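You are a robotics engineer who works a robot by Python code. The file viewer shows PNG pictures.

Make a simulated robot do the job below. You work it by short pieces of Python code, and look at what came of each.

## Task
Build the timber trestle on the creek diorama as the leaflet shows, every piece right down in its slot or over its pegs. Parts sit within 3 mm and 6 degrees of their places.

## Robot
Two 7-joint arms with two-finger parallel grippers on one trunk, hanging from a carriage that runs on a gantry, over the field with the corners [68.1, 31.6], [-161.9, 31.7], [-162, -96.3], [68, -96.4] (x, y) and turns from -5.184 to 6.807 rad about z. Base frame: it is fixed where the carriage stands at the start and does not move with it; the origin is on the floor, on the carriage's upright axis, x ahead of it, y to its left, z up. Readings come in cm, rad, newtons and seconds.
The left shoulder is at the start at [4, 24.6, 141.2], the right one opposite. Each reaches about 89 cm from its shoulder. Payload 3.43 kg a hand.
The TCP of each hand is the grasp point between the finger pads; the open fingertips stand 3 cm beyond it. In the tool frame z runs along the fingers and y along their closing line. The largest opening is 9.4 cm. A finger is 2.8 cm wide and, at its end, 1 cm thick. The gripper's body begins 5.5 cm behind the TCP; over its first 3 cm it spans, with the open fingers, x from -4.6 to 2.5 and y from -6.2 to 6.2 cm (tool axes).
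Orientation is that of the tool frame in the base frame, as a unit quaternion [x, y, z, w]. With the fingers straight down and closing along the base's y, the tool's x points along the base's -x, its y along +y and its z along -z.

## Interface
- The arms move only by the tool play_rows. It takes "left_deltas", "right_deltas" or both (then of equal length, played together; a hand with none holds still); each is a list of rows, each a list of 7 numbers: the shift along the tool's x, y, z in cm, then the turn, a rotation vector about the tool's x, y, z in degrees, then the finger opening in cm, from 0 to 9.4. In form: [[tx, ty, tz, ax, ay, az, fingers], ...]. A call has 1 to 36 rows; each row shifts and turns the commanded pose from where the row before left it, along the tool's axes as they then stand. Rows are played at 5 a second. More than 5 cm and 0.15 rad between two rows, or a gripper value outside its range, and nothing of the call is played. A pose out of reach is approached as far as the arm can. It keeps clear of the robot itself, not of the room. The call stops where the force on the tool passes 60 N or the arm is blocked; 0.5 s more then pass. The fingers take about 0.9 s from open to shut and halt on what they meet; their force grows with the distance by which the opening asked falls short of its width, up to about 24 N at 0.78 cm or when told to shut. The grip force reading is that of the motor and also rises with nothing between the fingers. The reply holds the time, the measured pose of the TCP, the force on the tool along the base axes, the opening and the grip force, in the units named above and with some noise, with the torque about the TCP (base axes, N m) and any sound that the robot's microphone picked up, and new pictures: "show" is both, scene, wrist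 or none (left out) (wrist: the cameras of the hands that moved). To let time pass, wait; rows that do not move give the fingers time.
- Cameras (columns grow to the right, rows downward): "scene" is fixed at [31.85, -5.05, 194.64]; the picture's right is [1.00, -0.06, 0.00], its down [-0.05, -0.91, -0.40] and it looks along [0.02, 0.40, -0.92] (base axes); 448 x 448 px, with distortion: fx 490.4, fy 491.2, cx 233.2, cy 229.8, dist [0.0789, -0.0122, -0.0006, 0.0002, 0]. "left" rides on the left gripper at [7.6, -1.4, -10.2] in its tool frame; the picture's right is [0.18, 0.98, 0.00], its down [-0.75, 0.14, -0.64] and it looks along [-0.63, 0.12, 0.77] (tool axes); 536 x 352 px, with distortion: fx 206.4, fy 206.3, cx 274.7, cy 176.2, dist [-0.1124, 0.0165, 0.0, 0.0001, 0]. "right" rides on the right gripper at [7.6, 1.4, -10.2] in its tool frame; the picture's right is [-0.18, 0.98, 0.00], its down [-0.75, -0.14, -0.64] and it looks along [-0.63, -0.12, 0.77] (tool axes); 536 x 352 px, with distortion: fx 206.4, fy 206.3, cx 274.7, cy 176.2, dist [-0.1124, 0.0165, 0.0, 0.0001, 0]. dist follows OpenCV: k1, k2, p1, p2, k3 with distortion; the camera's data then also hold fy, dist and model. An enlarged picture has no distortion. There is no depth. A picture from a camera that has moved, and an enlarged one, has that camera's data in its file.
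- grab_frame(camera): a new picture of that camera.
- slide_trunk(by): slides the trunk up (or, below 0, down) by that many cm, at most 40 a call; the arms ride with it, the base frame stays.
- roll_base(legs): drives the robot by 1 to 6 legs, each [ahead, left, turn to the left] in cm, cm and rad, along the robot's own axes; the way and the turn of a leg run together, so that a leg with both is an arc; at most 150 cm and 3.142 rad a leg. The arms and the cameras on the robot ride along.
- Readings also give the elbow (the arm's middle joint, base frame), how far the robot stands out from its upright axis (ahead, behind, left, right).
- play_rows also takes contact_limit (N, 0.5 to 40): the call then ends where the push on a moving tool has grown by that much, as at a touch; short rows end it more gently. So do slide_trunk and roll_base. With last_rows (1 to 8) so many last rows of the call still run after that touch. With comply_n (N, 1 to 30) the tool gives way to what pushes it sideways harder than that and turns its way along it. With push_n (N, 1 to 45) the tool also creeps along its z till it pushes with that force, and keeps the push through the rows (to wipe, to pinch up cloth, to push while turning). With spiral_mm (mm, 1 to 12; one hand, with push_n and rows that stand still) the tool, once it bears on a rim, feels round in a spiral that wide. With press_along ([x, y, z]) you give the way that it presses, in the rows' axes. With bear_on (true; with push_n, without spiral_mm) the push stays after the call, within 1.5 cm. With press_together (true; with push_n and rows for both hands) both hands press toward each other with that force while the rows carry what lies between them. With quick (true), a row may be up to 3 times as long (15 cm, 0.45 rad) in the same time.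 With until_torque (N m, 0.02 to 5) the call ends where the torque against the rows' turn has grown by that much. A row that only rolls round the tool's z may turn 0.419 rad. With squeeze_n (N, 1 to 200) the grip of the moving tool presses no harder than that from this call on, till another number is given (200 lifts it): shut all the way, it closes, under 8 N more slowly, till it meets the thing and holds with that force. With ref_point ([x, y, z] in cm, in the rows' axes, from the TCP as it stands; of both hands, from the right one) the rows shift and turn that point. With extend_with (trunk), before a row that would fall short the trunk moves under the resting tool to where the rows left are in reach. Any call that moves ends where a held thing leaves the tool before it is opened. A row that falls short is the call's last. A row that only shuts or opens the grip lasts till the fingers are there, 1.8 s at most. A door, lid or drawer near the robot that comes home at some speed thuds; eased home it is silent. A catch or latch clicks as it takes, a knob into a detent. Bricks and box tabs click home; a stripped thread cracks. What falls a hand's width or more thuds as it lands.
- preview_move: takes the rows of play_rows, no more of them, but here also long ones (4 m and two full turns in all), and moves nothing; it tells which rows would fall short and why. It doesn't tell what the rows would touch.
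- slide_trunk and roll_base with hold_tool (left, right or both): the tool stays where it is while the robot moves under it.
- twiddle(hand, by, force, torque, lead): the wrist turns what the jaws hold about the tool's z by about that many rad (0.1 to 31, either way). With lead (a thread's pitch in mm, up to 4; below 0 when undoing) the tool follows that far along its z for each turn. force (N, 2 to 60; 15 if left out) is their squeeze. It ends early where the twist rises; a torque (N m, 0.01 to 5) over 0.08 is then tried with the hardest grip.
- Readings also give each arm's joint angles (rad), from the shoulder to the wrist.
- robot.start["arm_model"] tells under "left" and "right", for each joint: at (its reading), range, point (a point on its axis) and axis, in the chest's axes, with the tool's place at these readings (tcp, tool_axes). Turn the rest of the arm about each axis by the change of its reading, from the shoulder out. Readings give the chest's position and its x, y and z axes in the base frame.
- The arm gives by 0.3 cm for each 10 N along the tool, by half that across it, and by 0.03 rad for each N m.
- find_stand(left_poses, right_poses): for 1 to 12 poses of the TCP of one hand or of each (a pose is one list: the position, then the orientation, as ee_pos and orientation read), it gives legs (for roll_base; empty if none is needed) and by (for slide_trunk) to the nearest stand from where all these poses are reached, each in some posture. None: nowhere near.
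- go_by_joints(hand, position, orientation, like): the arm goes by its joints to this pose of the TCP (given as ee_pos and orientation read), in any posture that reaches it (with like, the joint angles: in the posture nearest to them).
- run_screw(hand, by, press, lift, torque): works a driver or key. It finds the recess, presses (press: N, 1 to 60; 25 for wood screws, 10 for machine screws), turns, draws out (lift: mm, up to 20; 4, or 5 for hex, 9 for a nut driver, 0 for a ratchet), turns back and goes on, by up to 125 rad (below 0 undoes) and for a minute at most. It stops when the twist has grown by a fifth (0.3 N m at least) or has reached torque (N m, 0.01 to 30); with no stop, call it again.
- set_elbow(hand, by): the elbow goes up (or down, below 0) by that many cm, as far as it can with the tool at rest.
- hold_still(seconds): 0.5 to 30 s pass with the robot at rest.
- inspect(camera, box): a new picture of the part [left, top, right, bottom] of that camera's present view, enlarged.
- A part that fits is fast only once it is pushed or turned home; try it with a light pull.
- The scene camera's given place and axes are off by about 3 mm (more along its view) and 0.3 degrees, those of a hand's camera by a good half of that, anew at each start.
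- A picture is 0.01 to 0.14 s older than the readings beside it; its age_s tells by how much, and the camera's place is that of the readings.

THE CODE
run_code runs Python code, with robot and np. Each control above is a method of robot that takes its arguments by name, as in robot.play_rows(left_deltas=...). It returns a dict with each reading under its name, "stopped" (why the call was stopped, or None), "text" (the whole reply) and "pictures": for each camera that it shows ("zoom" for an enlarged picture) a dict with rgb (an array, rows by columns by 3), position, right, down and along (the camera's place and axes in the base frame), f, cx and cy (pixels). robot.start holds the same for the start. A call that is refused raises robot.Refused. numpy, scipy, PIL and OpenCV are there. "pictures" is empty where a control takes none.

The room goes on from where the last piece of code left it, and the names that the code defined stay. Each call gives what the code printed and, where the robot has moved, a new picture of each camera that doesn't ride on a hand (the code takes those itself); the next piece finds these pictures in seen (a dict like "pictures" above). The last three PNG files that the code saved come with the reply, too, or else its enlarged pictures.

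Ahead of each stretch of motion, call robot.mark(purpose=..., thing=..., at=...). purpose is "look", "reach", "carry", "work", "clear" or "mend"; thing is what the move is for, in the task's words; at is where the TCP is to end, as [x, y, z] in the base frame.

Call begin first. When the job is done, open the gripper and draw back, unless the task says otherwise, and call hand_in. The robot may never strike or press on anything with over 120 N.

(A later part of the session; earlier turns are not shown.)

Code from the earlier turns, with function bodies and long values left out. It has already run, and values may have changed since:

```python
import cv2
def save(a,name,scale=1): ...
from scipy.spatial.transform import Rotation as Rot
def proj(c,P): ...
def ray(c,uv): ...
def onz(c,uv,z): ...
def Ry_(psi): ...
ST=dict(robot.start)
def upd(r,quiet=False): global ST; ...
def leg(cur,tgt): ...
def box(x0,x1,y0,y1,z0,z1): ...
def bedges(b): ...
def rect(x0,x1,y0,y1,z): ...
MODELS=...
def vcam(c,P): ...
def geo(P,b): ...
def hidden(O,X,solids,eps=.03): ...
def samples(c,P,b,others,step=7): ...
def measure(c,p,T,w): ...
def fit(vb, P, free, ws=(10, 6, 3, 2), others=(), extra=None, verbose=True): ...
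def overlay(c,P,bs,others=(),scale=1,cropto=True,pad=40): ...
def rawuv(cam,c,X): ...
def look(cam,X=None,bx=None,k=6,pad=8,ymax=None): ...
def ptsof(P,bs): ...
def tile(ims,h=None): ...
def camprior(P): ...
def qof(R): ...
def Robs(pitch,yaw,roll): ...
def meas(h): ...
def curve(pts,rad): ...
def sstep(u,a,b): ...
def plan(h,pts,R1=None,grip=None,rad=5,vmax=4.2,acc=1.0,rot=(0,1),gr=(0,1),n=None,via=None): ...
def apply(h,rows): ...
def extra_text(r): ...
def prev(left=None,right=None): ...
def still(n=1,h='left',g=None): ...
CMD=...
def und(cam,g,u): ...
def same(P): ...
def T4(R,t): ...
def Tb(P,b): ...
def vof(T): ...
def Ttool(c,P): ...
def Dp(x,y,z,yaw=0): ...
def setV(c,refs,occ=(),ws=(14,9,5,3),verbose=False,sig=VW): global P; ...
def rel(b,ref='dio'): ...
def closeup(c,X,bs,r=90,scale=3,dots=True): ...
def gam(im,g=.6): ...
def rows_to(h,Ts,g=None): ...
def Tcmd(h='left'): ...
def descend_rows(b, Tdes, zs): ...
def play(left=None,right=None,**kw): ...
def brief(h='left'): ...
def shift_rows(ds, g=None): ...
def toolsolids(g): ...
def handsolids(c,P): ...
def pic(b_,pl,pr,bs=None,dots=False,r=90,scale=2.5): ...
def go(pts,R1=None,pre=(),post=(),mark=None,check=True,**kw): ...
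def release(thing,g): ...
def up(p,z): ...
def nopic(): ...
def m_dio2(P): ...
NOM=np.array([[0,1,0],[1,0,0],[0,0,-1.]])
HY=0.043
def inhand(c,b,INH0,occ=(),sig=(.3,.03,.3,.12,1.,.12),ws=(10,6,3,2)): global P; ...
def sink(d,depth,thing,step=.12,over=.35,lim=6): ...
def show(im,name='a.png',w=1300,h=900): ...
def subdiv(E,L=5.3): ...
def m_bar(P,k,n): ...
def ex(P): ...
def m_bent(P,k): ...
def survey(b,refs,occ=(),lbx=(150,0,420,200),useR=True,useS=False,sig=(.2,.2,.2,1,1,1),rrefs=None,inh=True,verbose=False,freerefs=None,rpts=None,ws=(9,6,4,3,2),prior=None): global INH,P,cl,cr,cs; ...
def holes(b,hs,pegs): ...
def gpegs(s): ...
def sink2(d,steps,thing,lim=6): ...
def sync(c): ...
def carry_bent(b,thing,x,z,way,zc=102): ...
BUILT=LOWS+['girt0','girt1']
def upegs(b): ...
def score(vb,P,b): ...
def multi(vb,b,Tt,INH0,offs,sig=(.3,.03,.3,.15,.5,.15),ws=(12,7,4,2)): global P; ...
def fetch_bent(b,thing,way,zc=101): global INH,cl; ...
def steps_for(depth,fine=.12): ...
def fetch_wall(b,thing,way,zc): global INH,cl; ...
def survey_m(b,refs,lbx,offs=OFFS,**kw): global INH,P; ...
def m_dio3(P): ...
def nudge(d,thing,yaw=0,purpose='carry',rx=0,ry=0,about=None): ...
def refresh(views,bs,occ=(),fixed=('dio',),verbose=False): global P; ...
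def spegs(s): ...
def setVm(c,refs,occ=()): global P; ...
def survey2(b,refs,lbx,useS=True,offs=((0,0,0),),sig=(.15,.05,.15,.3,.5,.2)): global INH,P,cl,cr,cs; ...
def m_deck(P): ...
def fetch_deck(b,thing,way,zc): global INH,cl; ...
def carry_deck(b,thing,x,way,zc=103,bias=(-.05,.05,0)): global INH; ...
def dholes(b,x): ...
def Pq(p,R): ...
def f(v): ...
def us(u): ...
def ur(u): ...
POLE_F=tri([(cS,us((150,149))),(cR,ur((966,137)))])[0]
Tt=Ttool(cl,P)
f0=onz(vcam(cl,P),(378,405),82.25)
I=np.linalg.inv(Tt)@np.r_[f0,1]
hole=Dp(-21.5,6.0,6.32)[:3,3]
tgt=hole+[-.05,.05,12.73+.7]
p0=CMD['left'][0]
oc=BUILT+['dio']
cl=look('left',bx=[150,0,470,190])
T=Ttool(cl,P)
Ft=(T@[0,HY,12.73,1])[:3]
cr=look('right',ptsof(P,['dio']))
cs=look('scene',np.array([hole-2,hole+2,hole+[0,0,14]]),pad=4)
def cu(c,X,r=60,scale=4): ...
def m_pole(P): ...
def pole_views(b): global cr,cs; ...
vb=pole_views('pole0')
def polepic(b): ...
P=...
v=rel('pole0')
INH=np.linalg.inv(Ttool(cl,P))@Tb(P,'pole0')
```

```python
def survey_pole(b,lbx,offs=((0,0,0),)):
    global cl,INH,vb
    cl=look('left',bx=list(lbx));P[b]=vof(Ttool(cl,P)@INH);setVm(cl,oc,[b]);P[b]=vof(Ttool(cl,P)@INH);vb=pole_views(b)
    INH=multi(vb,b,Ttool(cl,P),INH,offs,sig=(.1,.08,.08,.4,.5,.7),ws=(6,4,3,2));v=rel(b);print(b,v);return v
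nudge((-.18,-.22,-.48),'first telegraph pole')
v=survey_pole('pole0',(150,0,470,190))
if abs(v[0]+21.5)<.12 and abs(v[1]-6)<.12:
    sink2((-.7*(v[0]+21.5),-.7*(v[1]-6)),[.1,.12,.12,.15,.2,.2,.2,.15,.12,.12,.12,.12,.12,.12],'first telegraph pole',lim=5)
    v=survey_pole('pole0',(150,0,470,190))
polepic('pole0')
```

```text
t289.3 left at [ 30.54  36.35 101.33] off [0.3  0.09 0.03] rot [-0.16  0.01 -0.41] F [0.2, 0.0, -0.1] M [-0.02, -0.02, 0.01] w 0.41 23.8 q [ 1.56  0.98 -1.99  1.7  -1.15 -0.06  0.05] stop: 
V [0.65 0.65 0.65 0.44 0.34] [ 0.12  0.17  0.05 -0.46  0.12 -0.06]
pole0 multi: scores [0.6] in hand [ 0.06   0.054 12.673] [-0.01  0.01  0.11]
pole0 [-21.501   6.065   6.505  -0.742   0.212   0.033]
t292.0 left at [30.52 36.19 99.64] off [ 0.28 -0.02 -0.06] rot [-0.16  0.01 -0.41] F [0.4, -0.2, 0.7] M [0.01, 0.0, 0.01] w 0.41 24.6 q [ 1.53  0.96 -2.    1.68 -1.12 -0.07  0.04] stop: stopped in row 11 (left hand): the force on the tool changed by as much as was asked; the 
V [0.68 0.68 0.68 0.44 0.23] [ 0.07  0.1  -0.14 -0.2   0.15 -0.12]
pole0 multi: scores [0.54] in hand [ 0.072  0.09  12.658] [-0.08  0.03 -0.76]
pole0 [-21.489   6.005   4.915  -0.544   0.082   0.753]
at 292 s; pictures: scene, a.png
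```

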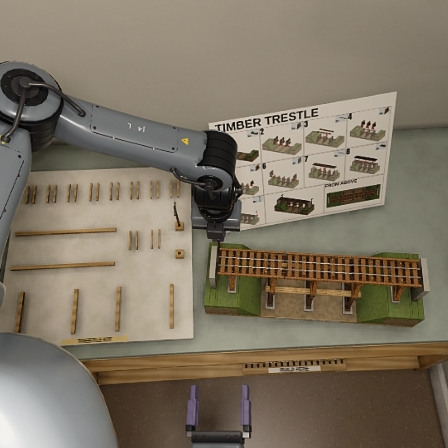

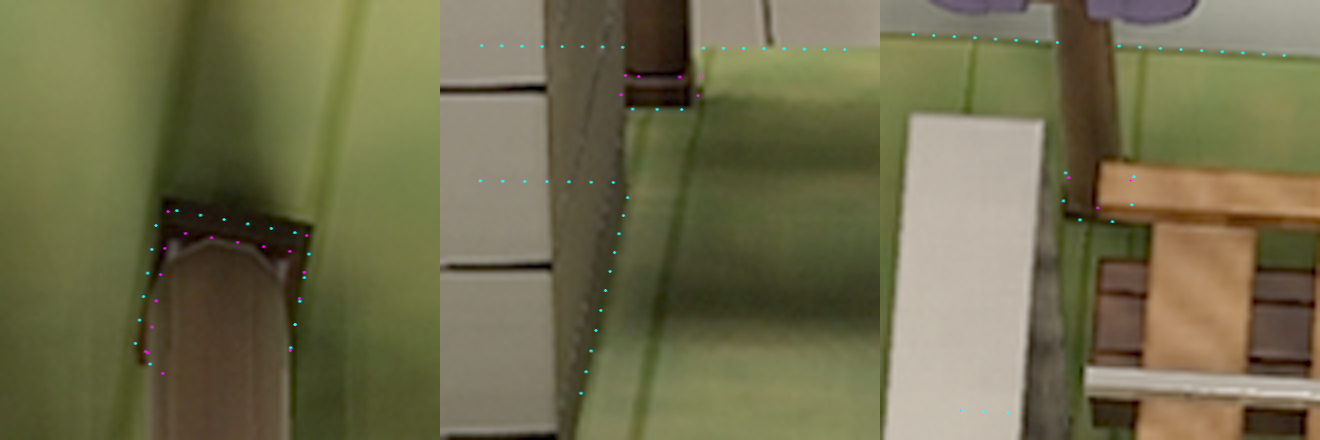

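```python
sync(cl);release('first telegraph pole',2.6);P['pole0']=vof(Dp(-21.5,6,4.93));BUILT.append('pole0')
p0=CMD['left'][0];g=POLE_F+[-.2,-.05,4.2]
go([up(p0,104),up(g,104),g],Ry_(-90+.3),rad=[1.8,4],rot=(.3,.85),acc=.8,mark=('reach','second telegraph pole'))
cl=look('left',bx=[200,40,340,170]);P['V'+cl['id']]=np.zeros(6);P['pole1']=np.r_[20.53,45.63,80.82,0,0,0]
print(cl['rgb'].shape);show(overlay(cl,P,['pole1'],cropto=False),h=900)
```

```text
TEXT: left_mean force: [0.02, -0.01, 0.58] | right_mean force: [0.17, 0.12, -0.35]
t292.8 left at [30.51 36.2  99.63] off [ 0.17 -0.12  0.03] rot [-0.16  0.01 -0.41] F [0.9, 0.6, 0.3] M [-0.01, -0.01, 0.02] w 2.63 0.0 q [ 1.53  0.96 -2.    1.68 -1.12 -0.07  0.04] stop: 
t295.5 left at [20.48 45.48 97.31] off [ 0.13 -0.14  0.37] rot [ 0.16  0.32 -0.3 ] F [0.3, -0.1, -0.5] M [0.01, -0.01, -0.04] w 2.63 0.1 q [ 1.49  1.19 -2.05  1.56 -1.03 -0.03 -0.18] stop: 
(839, 944, 3)
at 296 s; pictures: scene, a.png
```

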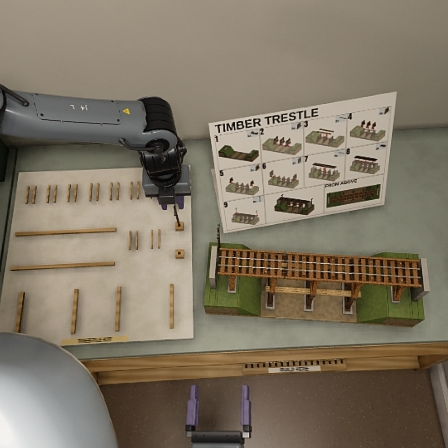

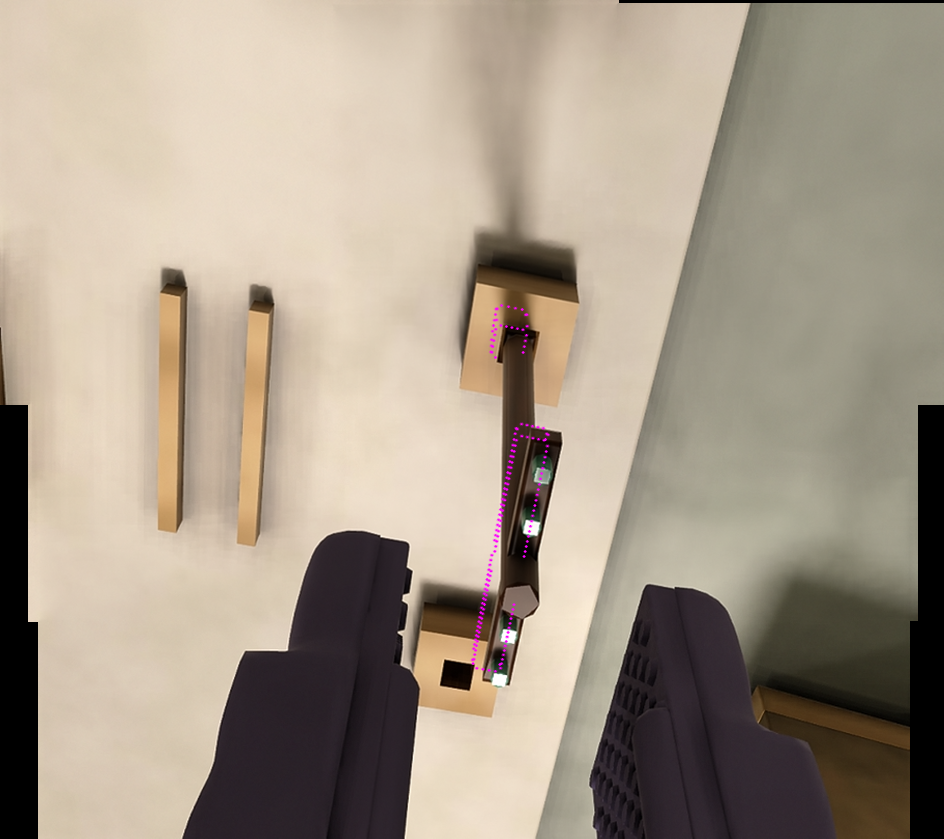

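```python
c=vcam(cl,P);Tt=Ttool(cl,P);top=onz(c,(521,601),92.72);print(Tt[:3,3],top)
d=top+[-HY,0,.75]-Tt[:3,3];print(d)
go([CMD['left'][0]+d],acc=.6,post=[0.],mark=('reach','second telegraph pole'));nopic()
assert .3<ST['left_grip_width']<.55
cl=look('left',bx=[220,40,320,170]);P['V'+cl['id']]=np.zeros(6);show(cl['rgb'],'b.png',h=450);zg=(Ttool(cl,P)[2,3]+ST['left_ee_pos'][2])/2;print(zg)
CMD['left']=(np.r_[CMD['left'][0][:2],zg],CMD['left'][1])
p0=CMD['left'][0]
go([up(p0,103.5),(23,42,103.5)],Ry_(-93),rad=3,rot=(.5,1),acc=.7,mark=('carry','second telegraph pole'))
b0=np.array(ST['chest position'][:2]);m0=meas('left')[0]
cur=np.array([9.85,-18.3,.55]);lg=leg(cur,cur+[22,0,0])
robot.mark(purpose='carry',thing='second telegraph pole',at=[45,42,103.5])
r=upd(robot.roll_base(legs=[lg]));print(r['stopped'],ST['chest position'],ST['robot x, y, heading'])
CMD['left']=(CMD['left'][0]+meas('left')[0]-m0,CMD['left'][1]);CMD['right']=meas('right');brief('left');brief('right')
INH=T4(NOM,[.05,HY+.01,zg-80.87])
hole=Dp(21.5,6.0,6.32)[:3,3];tgt=hole+[-.2,.0,INH[2,3]+.65];print(hole)
go([(71,38,103.5),up(tgt,103.5),tgt],Ry_(-90+P['dio'][5]+.2),rad=[5,1.5],rot=(.1,.7),acc=.7,mark=('carry','second telegraph pole'))
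oc=BUILT+['dio']
v=survey_pole('pole1',(60,0,400,190),offs=[(x,0,z) for x in(-.15,0,.15) for z in(-.1,.1)]);polepic('pole1')
```

```text
[20.521 45.469 97.149] [20.732 45.516 92.72 ]
[ 0.168  0.047 -3.679]
t297.5 left at [20.78 45.52 93.36] off [ 0.27 -0.14  0.1 ] rot [ 0.16  0.32 -0.3 ] F [-1.4, 0.0, 1.1] M [-0.01, 0.06, 0.01] w 0.39 23.5 q [ 1.4   1.13 -2.05  1.48 -0.94 -0.02 -0.19] stop: 
93.3789061104944
t299.6 left at [ 23.23  41.64 103.68] off [ 0.23 -0.36  0.18] rot [ 0.25  0.24 -0.16] F [-0.8, -0.1, -0.4] M [0.01, -0.03, -0.03] w 0.39 23.6 q [ 1.64  1.21 -2.    1.75 -1.2  -0.04 -0.07] stop: 
None [31.47, -18.64, 141.2] [31.3, -18.5, 0.541]
t301.5 left at [ 45.33  40.99 103.62] off [ 0.23 -0.36  0.18] rot [ 0.17  0.32 -0.56] F [-0.1, 0.2, 0.8] M [0.0, -0.01, 0.04] w 0.39 23.6 q [ 1.64  1.21 -2.01  1.75 -1.2  -0.04 -0.07] stop: 
t301.5 right at [51.2   2.37 90.75] off [0. 0. 0.] rot [0. 0. 0.] F [0.2, 0.2, 0.0] M [0.01, 0.01, 0.02] w 9.4 0.0 q [ 0.4   0.4  -1.96  1.49  0.93  0.12 -2.71] stop: 
[73.225 31.587 88.35 ]
t304.8 left at [ 73.37  31.02 101.54] off [ 0.35 -0.57  0.03] rot [ 0.26  0.23 -0.09] F [1.0, -0.3, -0.8] M [-0.01, 0.0, 0.02] w 0.39 24.3 q [ 1.5   0.33 -1.94  0.95 -1.21  0.17  0.01] stop: 
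V [0.58 0.58 0.57 0.56 0.36] [ 0.04  0.14 -0.03 -0.31  0.06 -0.05]
pole1 multi: scores [0.67 0.61 0.54 0.53 0.42 0.36] in hand [ 0.047  0.047 12.437] [ 0.02 -0.6  -0.24]
pole1 [21.504  5.78   6.991 -0.828  0.301  0.287]
at 305 s; pictures: scene, b.png, a.png
```

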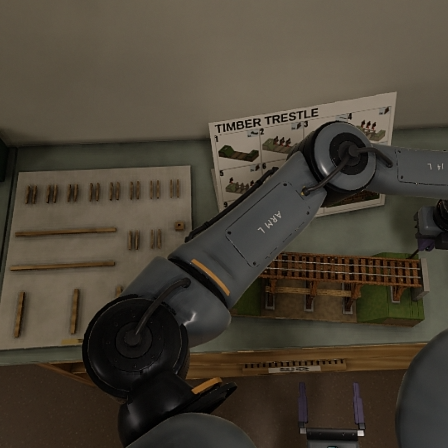

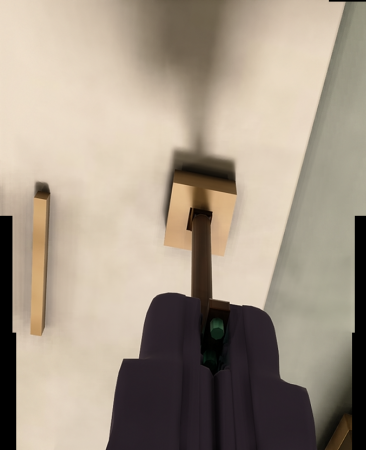

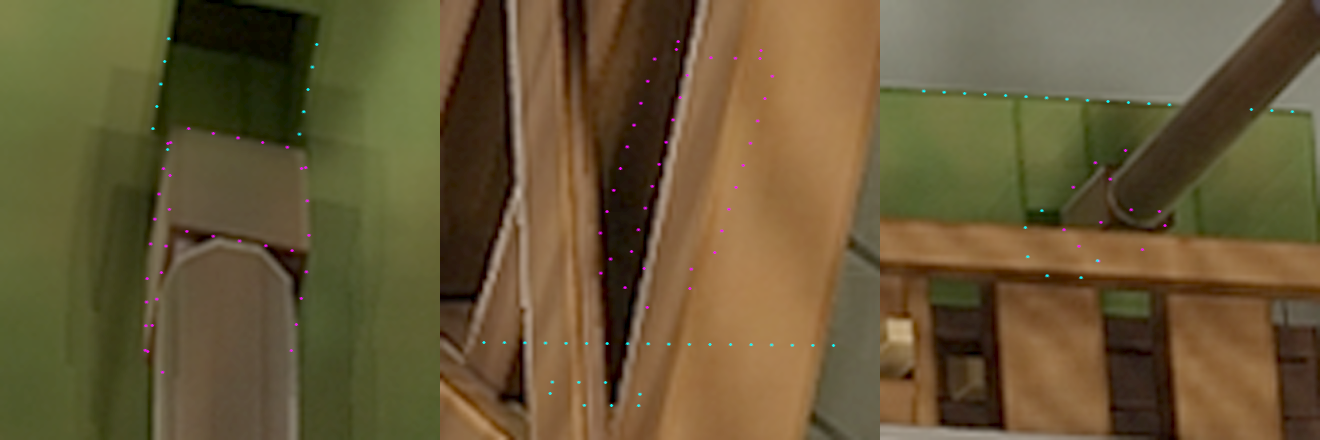

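```python
nudge((0,.21,-.42),'second telegraph pole')
v=survey_pole('pole1',(60,0,400,190))
if abs(v[0]-21.5)<.12 and abs(v[1]-6)<.11:
    sink2((-.7*(v[0]-21.5),-.7*(v[1]-6)),[.1,.12,.12,.15,.2,.2,.2,.15,.12,.12,.12,.12,.12,.12],'second telegraph pole',lim=5)
    v=survey_pole('pole1',(60,0,400,190))
polepic('pole1')
```

```text
t305.4 left at [ 73.27  31.28 101.13] off [ 0.22 -0.52  0.04] rot [ 0.09  0.24 -0.25] F [-0.4, 0.2, -0.7] M [0.0, -0.04, 0.02] w 0.39 23.9 q [ 1.49  0.32 -1.95  0.93 -1.2   0.17  0.  ] stop: 
V [0.57 0.57 0.57 0.34 0.29] [-0.07  0.16 -0.01 -0.29  0.13 -0.02]
pole1 multi: scores [0.66] in hand [ 0.039  0.05  12.447] [-0.   -0.01 -0.07]
pole1 [21.497  5.924  6.556 -0.84   0.307  0.334]
t308.4 left at [73.17 31.39 99.6 ] off [ 0.11 -0.46  0.  ] rot [ 0.09  0.24 -0.74] F [0.9, -0.3, 0.5] M [-0.04, -0.19, 0.0] w 0.39 23.8 q [ 1.46  0.31 -1.96  0.9  -1.18  0.17 -0.02] stop: stopped in row 12 (left hand): the force on the tool changed by as much as was asked; the 
V [0.57 0.41 0.37 0.37 0.32] [ 0.05  0.2  -0.08 -0.24  0.14  0.09]
pole1 multi: scores [0.59] in hand [ 0.039  0.116 12.426] [-0.39 -0.05  0.19]
pole1 [21.496  6.039  5.07  -0.921 -0.109 -0.341]
at 308 s; pictures: scene, a.png
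```

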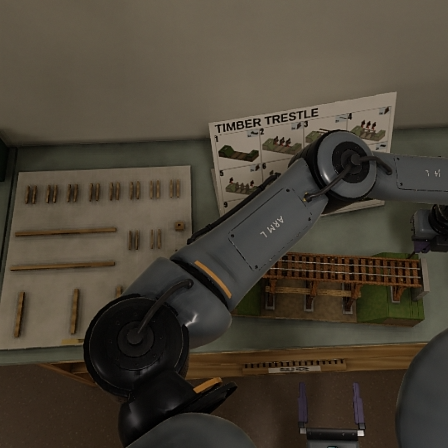

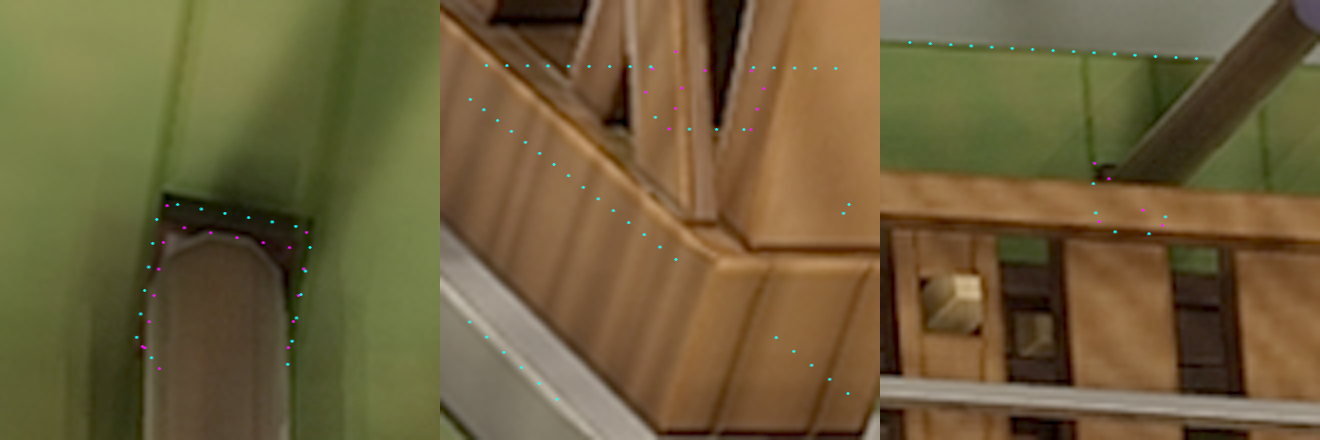

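```python
sync(cl);release('second telegraph pole',3.0)
cl=look('left',bx=[60,0,400,190]);setVm(cl,oc,['pole1']);vb=pole_views('pole1')
best=[]
for z in(4.8,4.95,5.1,5.25):
    Pm=dict(P);Pm['pole1']=vof(Dp(21.5,6,z));Pm=fit([(c,['pole1'],o_) for c,o_ in vb],Pm,{'pole1':[.02,.02,.3,1,1,2]},ws=(12,8,5,3,2),verbose=False);best.append((score(vb,Pm,'pole1'),Pm['pole1']))
best.sort(key=lambda x:-x[0]);P['pole1']=best[0][1];print([round(b[0],2) for b in best],rel('pole1'))
show(tile([overlay(cl,P,['pole1'],oc),overlay(cr,P,['pole1'],oc,pad=70)],600))
```

```text
TEXT: left_mean force: [0.8, -0.16, -0.17] | right_mean force: [-0.03, 0.25, 0.37]
t309.1 left at [72.93 31.37 99.61] off [-0.18 -0.38  0.08] rot [ 0.09  0.24 -0.74] F [0.0, 1.0, 0.4] M [0.02, 0.0, -0.01] w 3.01 0.1 q [ 1.46  0.31 -1.95  0.91 -1.18  0.16 -0.01] stop: 
V [0.56 0.31 0.3  0.22 0.21] [ 0.17  0.12 -0.17 -0.35  0.11  0.03]
[np.float64(0.39), np.float64(0.34), np.float64(0.34), np.float64(0.32)] [21.501  6.008  4.893 -0.337 -0.2    0.036]
at 309 s; pictures: scene, a.png
```

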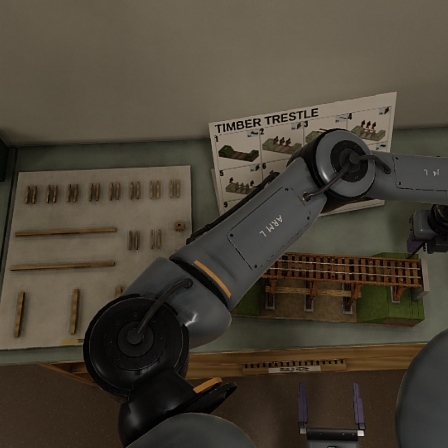

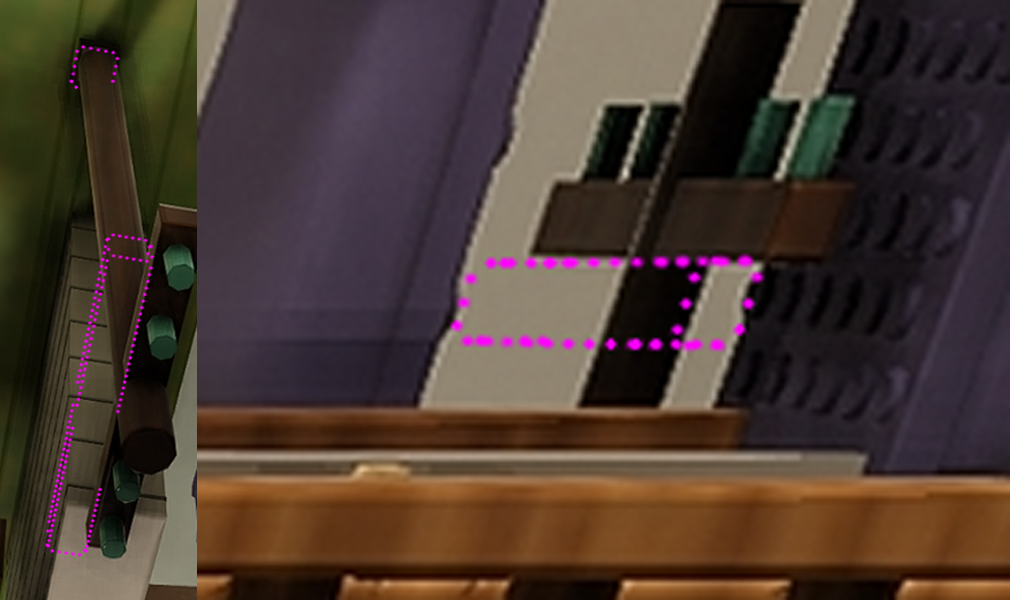

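```python
P['pole1']=vof(Dp(21.5,6,4.93))
cr=look('right',ptsof(P,['dio','pole0','pole1']));T=Ttool(cl,P);cr['xs']=[]
setVm(cr,oc)
im=overlay(cr,P,['pole0','pole1','deck0','deck2','wall0','wall1'],oc,cropto=False)
def cut(im,c,X,r=110,s=3):
    u=proj(vcam(c,P),X).astype(int);x0=max(0,u[0]-r);y0=max(0,u[1]-r);print('origin',x0,y0);return cv2.resize(im[y0:y0+2*r,x0:x0+2*r],None,fx=s,fy=s,interpolation=cv2.INTER_CUBIC)
show(tile([cut(im,cr,Dp(-21.5,6,15)[:3,3]),cut(im,cr,Dp(21.5,6,15)[:3,3])]),w=1400)
```

```text
V [0.67 0.67 0.49 0.28 0.27] [-0.1  -0.03 -0.11 -0.1  -0.05 -0.05]
origin 315 66
origin 1998 68
at 309 s; pictures: a.png
```

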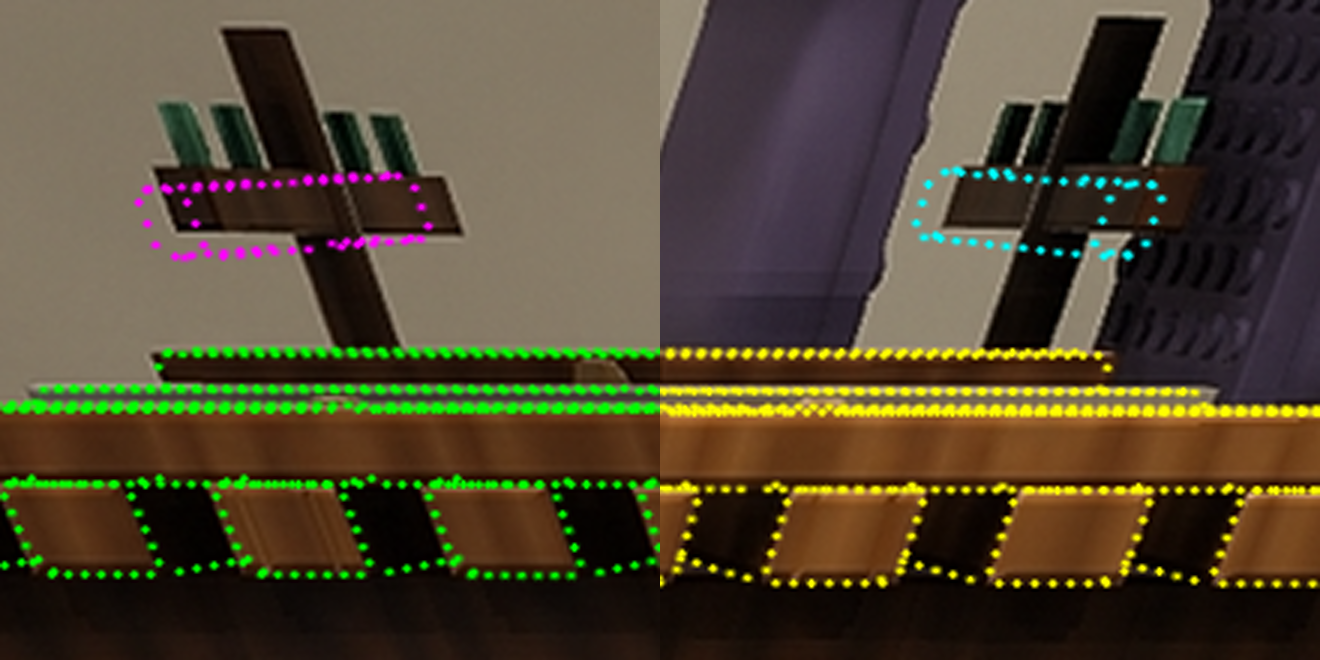

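```python
cs=look('scene',ptsof(P,['dio','pole0','pole1']),pad=3)
T=Ttool(cl,P);cr['xs']=[s@T[:3,:3].T+T[:3,3] for s in toolsolids(cl['grip'])]
def pole_fit(b,vb,x):
    global P
    best=[]
    for rx in(-2.5,0,2.5):
        for ry in(-2.5,0,2.5):
            Pm=dict(P);Pm[b]=vof(Dp(x,6,4.95)@T4(Rot.from_rotvec(np.radians([rx,ry,0])).as_matrix(),[0,0,0]))
            Pm=fit([(c,[b],o_) for c,o_ in vb],Pm,{b:[.02,.02,.1,1.5,1.5,3]},ws=(16,10,6,3,2),verbose=False);best.append((score(vb,Pm,b),Pm[b]))
    best.sort(key=lambda x:-x[0]);P[b]=best[0][1];print(b,[round(float(q[0]),2) for q in best],rel(b))
pole_fit('pole1',[(cl,oc),(cr,oc)],21.5)
pole_fit('pole0',[(cr,oc)],-21.5)
im=overlay(cr,P,['pole0','pole1'],oc,cropto=False);im2=overlay(cs,P,['pole0','pole1'],oc,cropto=False)
show(tile([overlay(cl,P,['pole1'],oc),cut(im,cr,Dp(-21.5,6,15)[:3,3]),cut(im,cr,Dp(21.5,6,15)[:3,3])],500),w=1400);show(im2,'b.png')
```

```text
pole1 [0.41, 0.41, 0.4, 0.4, 0.37, 0.36, 0.34, 0.26, 0.25] [21.503  6.008  5.002 -2.037 -0.279 -0.248]
pole0 [0.82, 0.81, 0.79, 0.79, 0.76, 0.59, 0.49, 0.48, 0.35] [-21.501   6.      5.008  -2.363  -0.063  -1.566]
origin 315 66
origin 1998 68
at 309 s; pictures: a.png, b.png
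```

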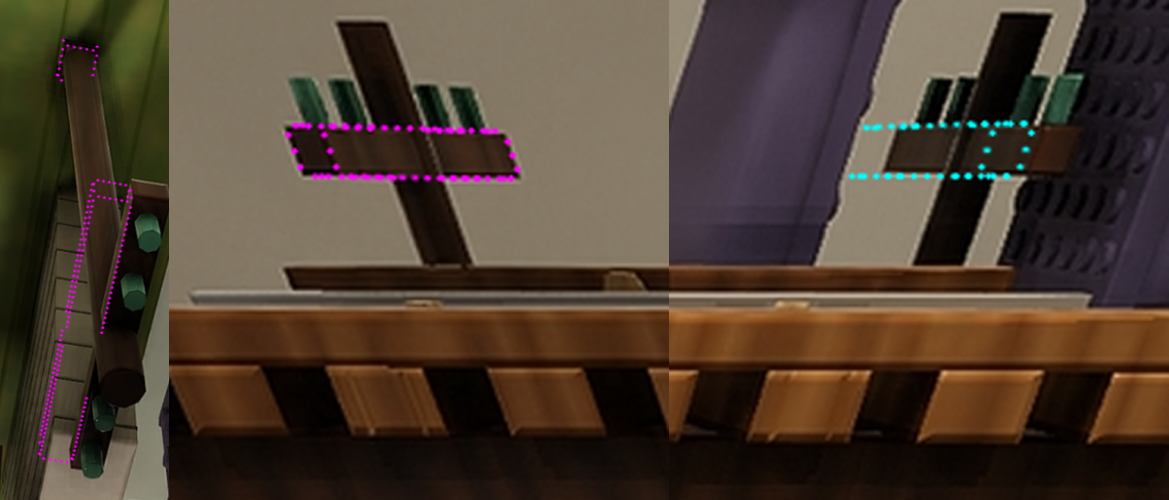

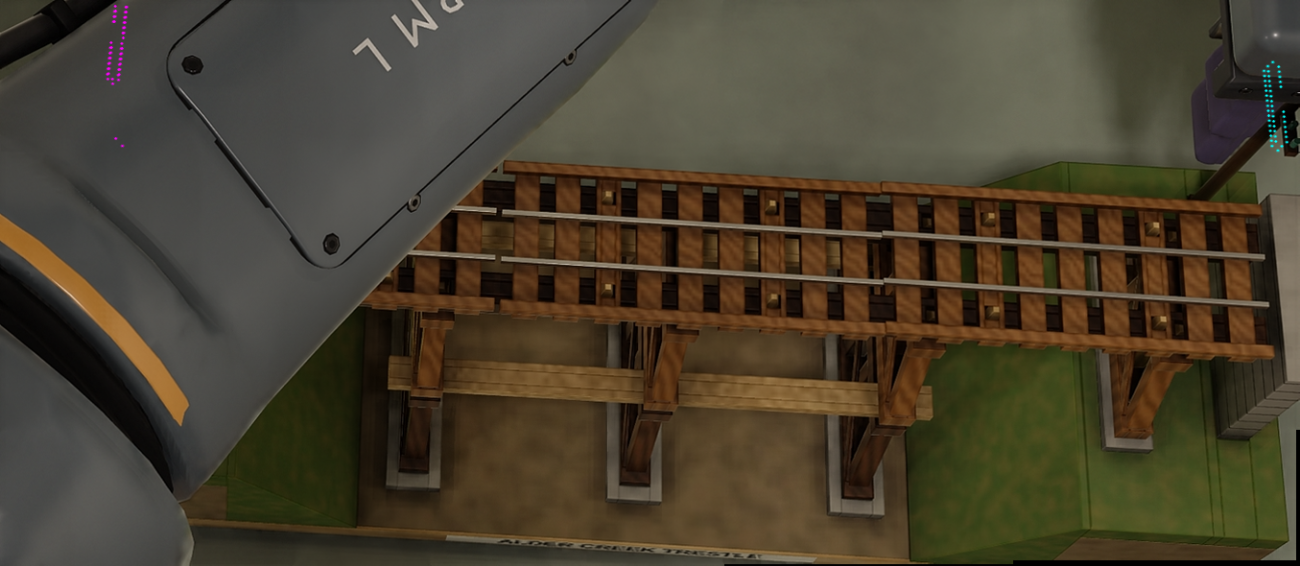

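```python
fr0=500/660
ur_=np.array([1998,68])+(np.array([1024-669,16])/fr0+.5)/3-.5
ray_=ray(vcam(cr,P),ur_)
# left view: find the dark top disc near the model's top
Pm=dict(P);Pm['pole1']=vof(Dp(21.5,6,4.97)@T4(Rot.from_rotvec(np.radians([-2.2,2.3,0])).as_matrix(),[0,0,0]))
Pm=fit([(cl,['pole1'],oc),(cr,['pole1'],oc)],Pm,{'pole1':[.03,.03,.1,.7,.7,3]},ws=(12,8,5,3,2));P['pole1']=Pm['pole1'];print(rel('pole1'))
print(proj(vcam(cr,P),(Tb(P,'pole1')@[0,0,11.9,1])[:3]),ur_)
im=overlay(cr,P,['pole0','pole1'],oc,cropto=False)
show(tile([overlay(cl,P,['pole1'],oc),cut(im,cr,Dp(21.5,6,15)[:3,3])],600),w=1400)
print(vof(np.linalg.inv(Tb(P,'dio'))@Ttool(cl,P)@T4(NOM,[0,0,0])))
```

```text
l174/pole1 n87 med0.80 in56%  r177/pole1 n28 med0.67 in71%
  pole1 [73.225 31.613 87.045 -2.322  1.921 -8.342] +- [0.012 0.015 0.005 0.081 0.064 0.193]
[21.497  6.026  5.015 -2.322  1.921 -1.908]
[2150.659   75.218] [2153.867   74.707]
origin 1998 68
[21.276  6.012 17.482 -0.254  0.233 -0.447]
at 309 s; pictures: a.png
```

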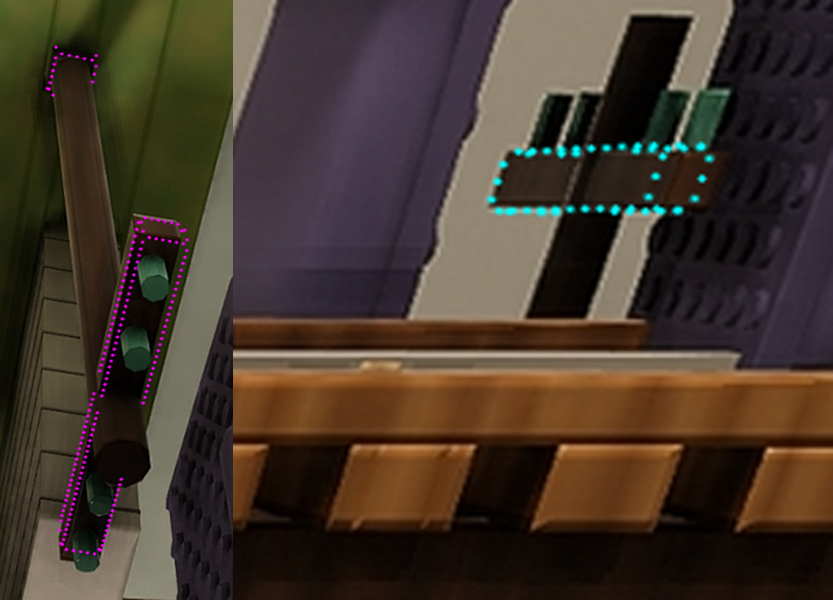

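```python
rows=shift_rows([(.11,.1,0),(.1,.1,0)],g=1.8)+[[0,0,0,0,0,0,0.]]
robot.mark(purpose='mend',thing='second telegraph pole',at=[round(float(v),2) for v in apply('left',rows)[0]]);play(rows,squeeze_n=10)
cl=look('left',bx=[60,0,400,190]);setVm(cl,oc,['pole1']);T=Ttool(cl,P)
print('tool',vof(np.linalg.inv(Tb(P,'dio'))@T@T4(NOM,[0,0,0])))
best=[]
for rx in(-2.3,-1.2,0):
    Pm=dict(P);Pm['pole1']=vof(Dp(21.5,6,4.97)@T4(Rot.from_rotvec(np.radians([rx,0,0])).as_matrix(),[0,0,0]))
    Pm=fit([(cl,['pole1'],oc)],Pm,{'pole1':[.02,.02,.02,1,1,2]},ws=(14,9,5,3,2),verbose=False);best.append((score([(cl,oc)],Pm,'pole1'),Pm['pole1']))
best.sort(key=lambda x:-x[0]);P['pole1']=best[0][1];print([round(float(b[0]),2) for b in best],rel('pole1'))
show(gam(overlay(cl,P,['pole1'],oc,scale=2)),h=700)
```

```text
t311.5 left at [73.39 31.49 99.67] off [ 0.05 -0.43  0.14] rot [ 0.02  0.32 -0.74] F [0.2, -0.3, 1.0] M [0.0, -0.01, 0.01] w 0.43 10.6 q [ 1.46  0.3  -1.96  0.88 -1.18  0.18 -0.03] stop: 
V [0.58 0.43 0.4  0.38 0.35] [-0.02  0.17 -0.15 -0.41  0.15  0.03]
tool [21.562  6.235 17.537 -0.287  0.382 -0.446]
[0.67, 0.3, 0.23] [21.502  6.003  4.97  -2.469  0.581 -0.059]
at 312 s; pictures: scene, a.png
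```

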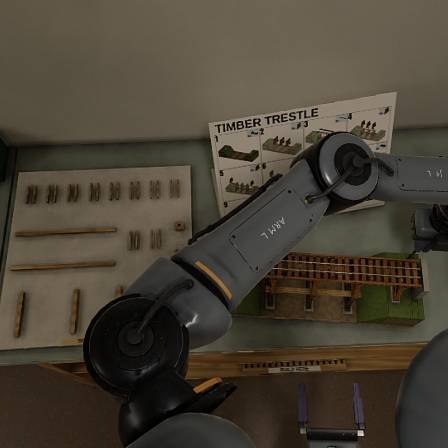

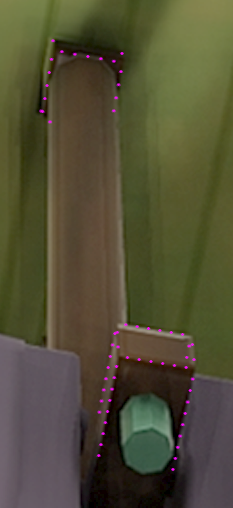

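```python
INH=np.linalg.inv(T)@Tb(P,'pole1')
def pivot(rx,ry,dz,n=4):
    R=Tb(P,'dio')[:3,:3];T0=Tcmd();c=T0[:3,3]+(Tb(P,'pole1')@[0,0,.5,1])[:3]-Ttool(cl,P)[:3,3];Ts=[]
    for f in np.arange(1,n+1)/n:
        Rr=Rot.from_rotvec(R@np.radians([rx,ry,0])*f).as_matrix();Ts.append(T4(Rr@T0[:3,:3],c+Rr@(T0[:3,3]-c)+[0,0,dz*f]))
    return rows_to('left',Ts)
rows=pivot(2.4,-.5,-.04)+still(2)
robot.mark(purpose='mend',thing='second telegraph pole',at=[round(float(v),2) for v in apply('left',rows)[0]]);play(rows)
def pole_now():
    global cl,P
    cl=look('left',bx=[60,0,400,190]);setVm(cl,oc,['pole1']);T=Ttool(cl,P);print('tool',vof(np.linalg.inv(Tb(P,'dio'))@T@T4(NOM,[0,0,0])))
    best=[]
    for rx,ry in((-1.5,0),(0,0),(1.5,0),(-2.3,2.2),(-2.3,-2.2),(0,2.2),(0,-2.2),(2.3,2.2),(2.3,-2.2),(-2.4,0),(2.4,0))[:3 if cl['grip']<1 else 11]:
        Pm=dict(P);Pm['pole1']=vof(Dp(21.5,6,4.97)@T4(Rot.from_rotvec(np.radians([rx,ry,0])).as_matrix(),[0,0,0]))
        Pm=fit([(cl,['pole1'],oc)],Pm,{'pole1':[.02,.02,.02,1,1,2]},ws=(14,9,5,3,2),verbose=False);best.append((score([(cl,oc)],Pm,'pole1'),Pm['pole1']))
    best.sort(key=lambda x:-x[0]);P['pole1']=best[0][1];print([round(float(b[0]),2) for b in best],rel('pole1'))
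    show(gam(overlay(cl,P,['pole1'],oc,scale=2)),h=500)
pole_now()
```

```text
TEXT: left_mean force: [-0.53, -0.1, 0.77] | right_mean force: [-0.22, -0.15, 0.4]
t312.8 left at [73.29 31.04 99.71] off [ 0.11 -0.39  0.23] rot [ 0.17  0.4  -0.65] F [-1.2, 0.7, -0.7] M [-0.02, 0.09, 0.04] w 0.43 10.6 q [ 1.47  0.32 -1.95  0.95 -1.18  0.11  0.02] stop: 
V [0.59 0.45 0.39 0.38 0.37] [ 0.    0.16 -0.16 -0.33  0.27  0.03]
tool [21.534  5.768 17.524  2.164  0.041 -0.343]
[0.64, 0.5, 0.3] [21.506  6.01   4.968 -0.37   0.447 -0.067]
at 313 s; pictures: scene, a.png
```

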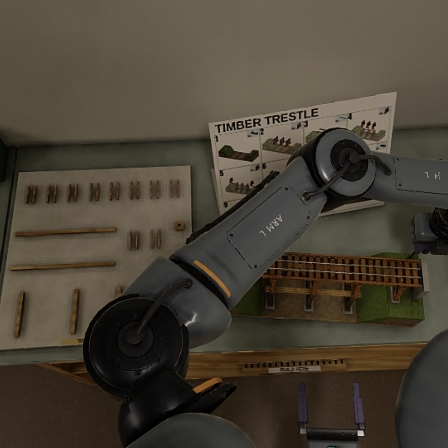

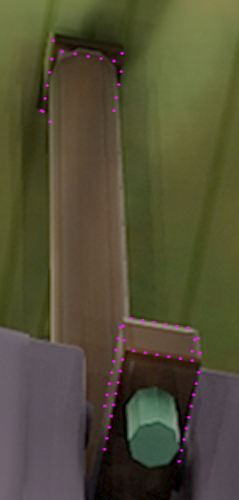

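```python
rows=shift_rows([(-.07,-.06,0)])+still(3)
robot.mark(purpose='mend',thing='second telegraph pole',at=[round(float(v),2) for v in apply('left',rows)[0]]);play(rows,squeeze_n=3)
pole_now()
```

```text
TEXT: left_mean force: [-0.41, 0.15, -0.14] | right_mean force: [0.11, 0.1, 0.55]
t313.7 left at [73.31 31.19 99.8 ] off [ 0.2  -0.19  0.32] rot [ 0.17  0.4  -0.49] F [0.1, -0.2, -1.0] M [0.0, 0.02, 0.0] w 0.47 3.7 q [ 1.47  0.32 -1.95  0.95 -1.18  0.11  0.02] stop: 
V [0.59 0.41 0.41 0.39 0.24] [ 0.14  0.22 -0.06 -0.39  0.09  0.03]
tool [21.514  5.777 17.631  2.118 -0.01  -0.327]
[0.6, 0.5, 0.3] [21.505  6.005  4.97  -0.223  0.323 -0.687]
at 314 s; pictures: scene, a.png
```

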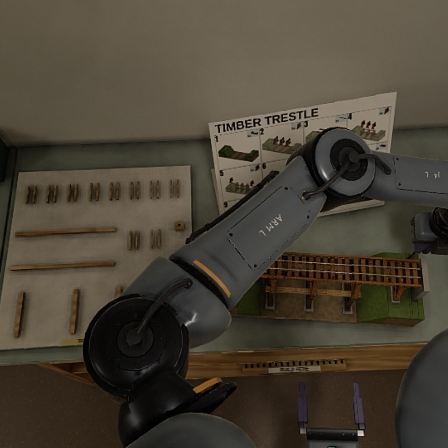

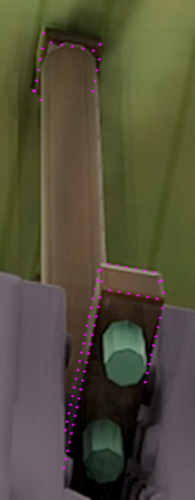

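```python
rows=shift_rows([(0,0,-.08),(0,0,-.06)])+still(1)+still(1,g=.85)+still(3,g=.85)+still(1,g=3.0)
robot.mark(purpose='clear',thing='second telegraph pole',at=[round(float(v),2) for v in apply('left',rows)[0]]);play(rows)
pole_now()
```

```text
TEXT: left_mean force: [0.11, 0.21, 0.64] | right_mean force: [-0.19, 0.01, -0.01]
t315.8 left at [73.3  31.12 99.54] off [ 0.19 -0.26  0.2 ] rot [ 0.17  0.4  -0.49] F [0.6, 0.3, 0.5] M [-0.02, -0.02, 0.04] w 2.95 0.1 q [ 1.47  0.32 -1.95  0.94 -1.17  0.11  0.02] stop: 
V [0.57 0.57 0.41 0.38 0.34] [ 0.05  0.12 -0.12 -0.38  0.05  0.05]
tool [21.508  5.789 17.4    2.093 -0.006 -0.329]
[0.63, 0.61, 0.61, 0.46, 0.46, 0.45, 0.41, 0.35, 0.27, 0.24, 0.19] [21.506  6.005  4.974 -0.251  0.171 -0.012]
at 316 s; pictures: scene, a.png
```

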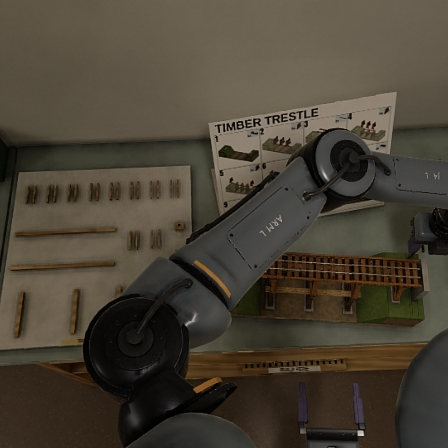

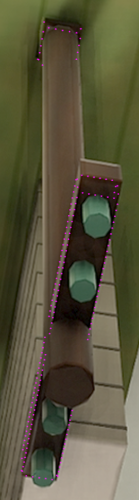

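```python
BUILT.append('pole1');oc=[b for b in BUILT if b!='pole0']+['dio']
CMD['left']=(Ttool(cl,P)[:3,3]-[.15,-.05,0],CMD['left'][1])
g=Dp(-21.55,6.3,17.55)[:3,3]+[-.15,0,-.1];p0=CMD['left'][0]
go([up(p0,105),up(g,105),g],Ry_(-90+P['dio'][5]+.3),grip=2.6,rad=[2,2],rot=(.2,.8),acc=.8,mark=('mend','first telegraph pole'))
def pole_now(b,x,lbx,starts):
    global cl,P
    cl=look('left',bx=lbx);setVm(cl,oc,[b]);T=Ttool(cl,P);tv=vof(np.linalg.inv(Tb(P,'dio'))@T@T4(NOM,[0,0,0]));print('tool',tv)
    best=[]
    for rx,ry in starts:
        Pm=dict(P);Pm[b]=vof(Dp(x,6,4.97)@T4(Rot.from_rotvec(np.radians([rx,ry,0])).as_matrix(),[0,0,0]))
        Pm=fit([(cl,[b],oc)],Pm,{b:[.02,.02,.02,1,1,2]},ws=(14,9,5,3,2),verbose=False);best.append((score([(cl,oc)],Pm,b),Pm[b]))
    best.sort(key=lambda x:-x[0]);P[b]=best[0][1];print([round(float(q[0]),2) for q in best],rel(b))
    show(gam(overlay(cl,P,[b],oc,scale=2)),h=500);return tv
ALLS=((-1.5,0),(0,0),(-2.4,0),(-2.3,2.2),(-2.3,-2.2),(0,2.2),(0,-2.2),(2.4,0))
tv=pole_now('pole0',-21.5,[150,0,470,190],ALLS)
```

```text
t320.3 left at [30.46 36.66 99.79] off [ 0.13 -0.05  0.31] rot [ 0.09  0.24 -0.19] F [0.3, -0.8, 0.6] M [0.0, -0.03, -0.01] w 2.82 0.1 q [ 1.46  1.63 -1.98  2.05 -1.1  -0.23 -0.28] stop: 
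V [0.68 0.68 0.48 0.39 0.3 ] [-0.19  0.06 -0.04 -0.23  0.18 -0.12]
tool [-21.721   6.474  17.645  -0.185   0.332  -0.028]
[0.74, 0.64, 0.49, 0.44, 0.38, 0.35, 0.27, 0.24] [-21.49    5.999   4.969  -2.375  -0.184  -0.173]
at 320 s; pictures: scene, a.png
```

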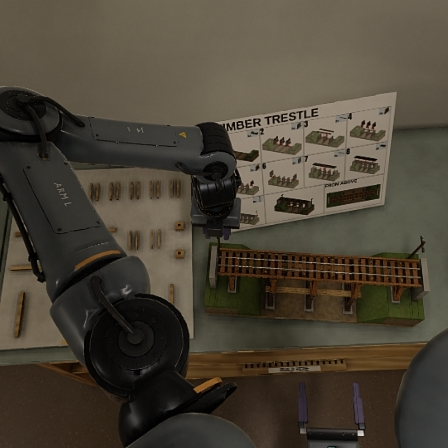

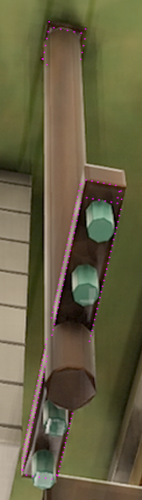

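```python
rows=shift_rows([(.11,-.04,-.05),(.1,-.04,-.05)],g=1.8)+[[0,0,0,0,0,0,0.]]
robot.mark(purpose='mend',thing='first telegraph pole',at=[round(float(v),2) for v in apply('left',rows)[0]]);play(rows,squeeze_n=10)
tv=pole_now('pole0',-21.5,[150,0,470,190],((-2.4,0),(-1.5,0)));v=rel('pole0')
def pivot(b,rx,ry,dz,n=4):
    R=Tb(P,'dio')[:3,:3];T0=Tcmd();c=T0[:3,3]+(Tb(P,b)@[0,0,.5,1])[:3]-Ttool(cl,P)[:3,3];Ts=[]
    for f in np.arange(1,n+1)/n:
        Rr=Rot.from_rotvec(R@np.radians([rx,ry,0])*f).as_matrix();Ts.append(T4(Rr@T0[:3,:3],c+Rr@(T0[:3,3]-c)+[0,0,dz*f]))
    return rows_to('left',Ts)
assert -2.9<v[3]<-1.5 and abs(v[4])<1
rows=pivot('pole0',-v[3],-v[4]*.8,-.05)+still(2)
robot.mark(purpose='mend',thing='first telegraph pole',at=[round(float(x),2) for x in apply('left',rows)[0]]);play(rows,squeeze_n=5)
tv=pole_now('pole0',-21.5,[150,0,470,190],((-1.2,0),(0,0),(1.2,0)))
```

```text
t322.4 left at [30.59 36.65 99.71] off [0.06 0.04 0.33] rot [ 0.09  0.24 -0.19] F [0.7, -0.1, 1.1] M [0.0, -0.01, -0.01] w 0.44 8.4 q [ 1.46  1.62 -1.98  2.05 -1.1  -0.23 -0.28] stop: 
V [0.72 0.72 0.72 0.45 0.44] [ 0.03  0.15 -0.09 -0.15  0.03 -0.09]
tool [-21.483   6.499  17.637  -0.182   0.325  -0.02 ]
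[0.55, 0.49] [-21.497   5.998   4.971  -2.403   0.389   0.335]
TEXT: left_mean force: [-0.24, 0.09, 3.01] | right_mean force: [0.55, 0.24, -0.19]
t323.7 left at [30.49 36.08 99.68] off [ 0.08 -0.03  0.34] rot [ 0.06  0.14 -0.51] F [0.0, -0.9, 3.4] M [-0.01, 0.0, 0.0] w 0.5 5.4 q [ 1.44  1.64 -1.99  2.1  -1.07 -0.3  -0.27] stop: 
V [0.7  0.7  0.67 0.57 0.26] [-0.16  0.09 -0.03 -0.29  0.08 -0.13]
tool [-21.562   5.922  17.623   2.274  -0.075  -0.355]
[0.51, 0.46, 0.38] [-21.484   6.006   4.97    0.294   0.515   2.534]
at 324 s; pictures: scene, a.png
```

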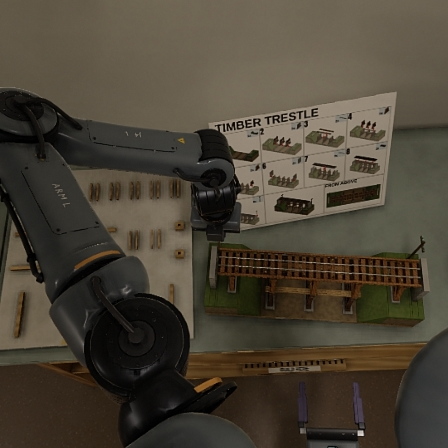

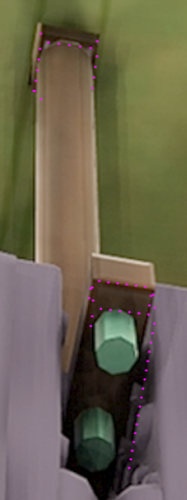

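```python
rows=still(1,g=.85)+still(3,g=.85)+still(1,g=3.0)
robot.mark(purpose='clear',thing='first telegraph pole',at=[round(float(v),2) for v in apply('left',rows)[0]]);play(rows,squeeze_n=3)
tv=pole_now('pole0',-21.5,[150,0,470,190],ALLS)
```

```text
TEXT: left_mean force: [0.06, 0.04, 1.13] | right_mean force: [-0.03, 0.03, 0.07]
t325.1 left at [30.38 36.1  99.52] off [-0.03 -0.01  0.18] rot [-0.01  0.38 -0.59] F [-0.5, -0.1, -0.4] M [0.01, 0.01, -0.02] w 3.03 0.0 q [ 1.44  1.64 -1.99  2.09 -1.07 -0.3  -0.27] stop: 
V [0.68 0.68 0.68 0.67 0.46] [-0.01  0.17  0.04 -0.24  0.06 -0.09]
tool [-21.628   5.963  17.507   2.148   0.004  -0.329]
[0.72, 0.68, 0.67, 0.58, 0.41, 0.38, 0.32, 0.29] [-21.495   6.01    4.967  -0.164   0.052  -0.215]
at 325 s; pictures: scene, a.png
```

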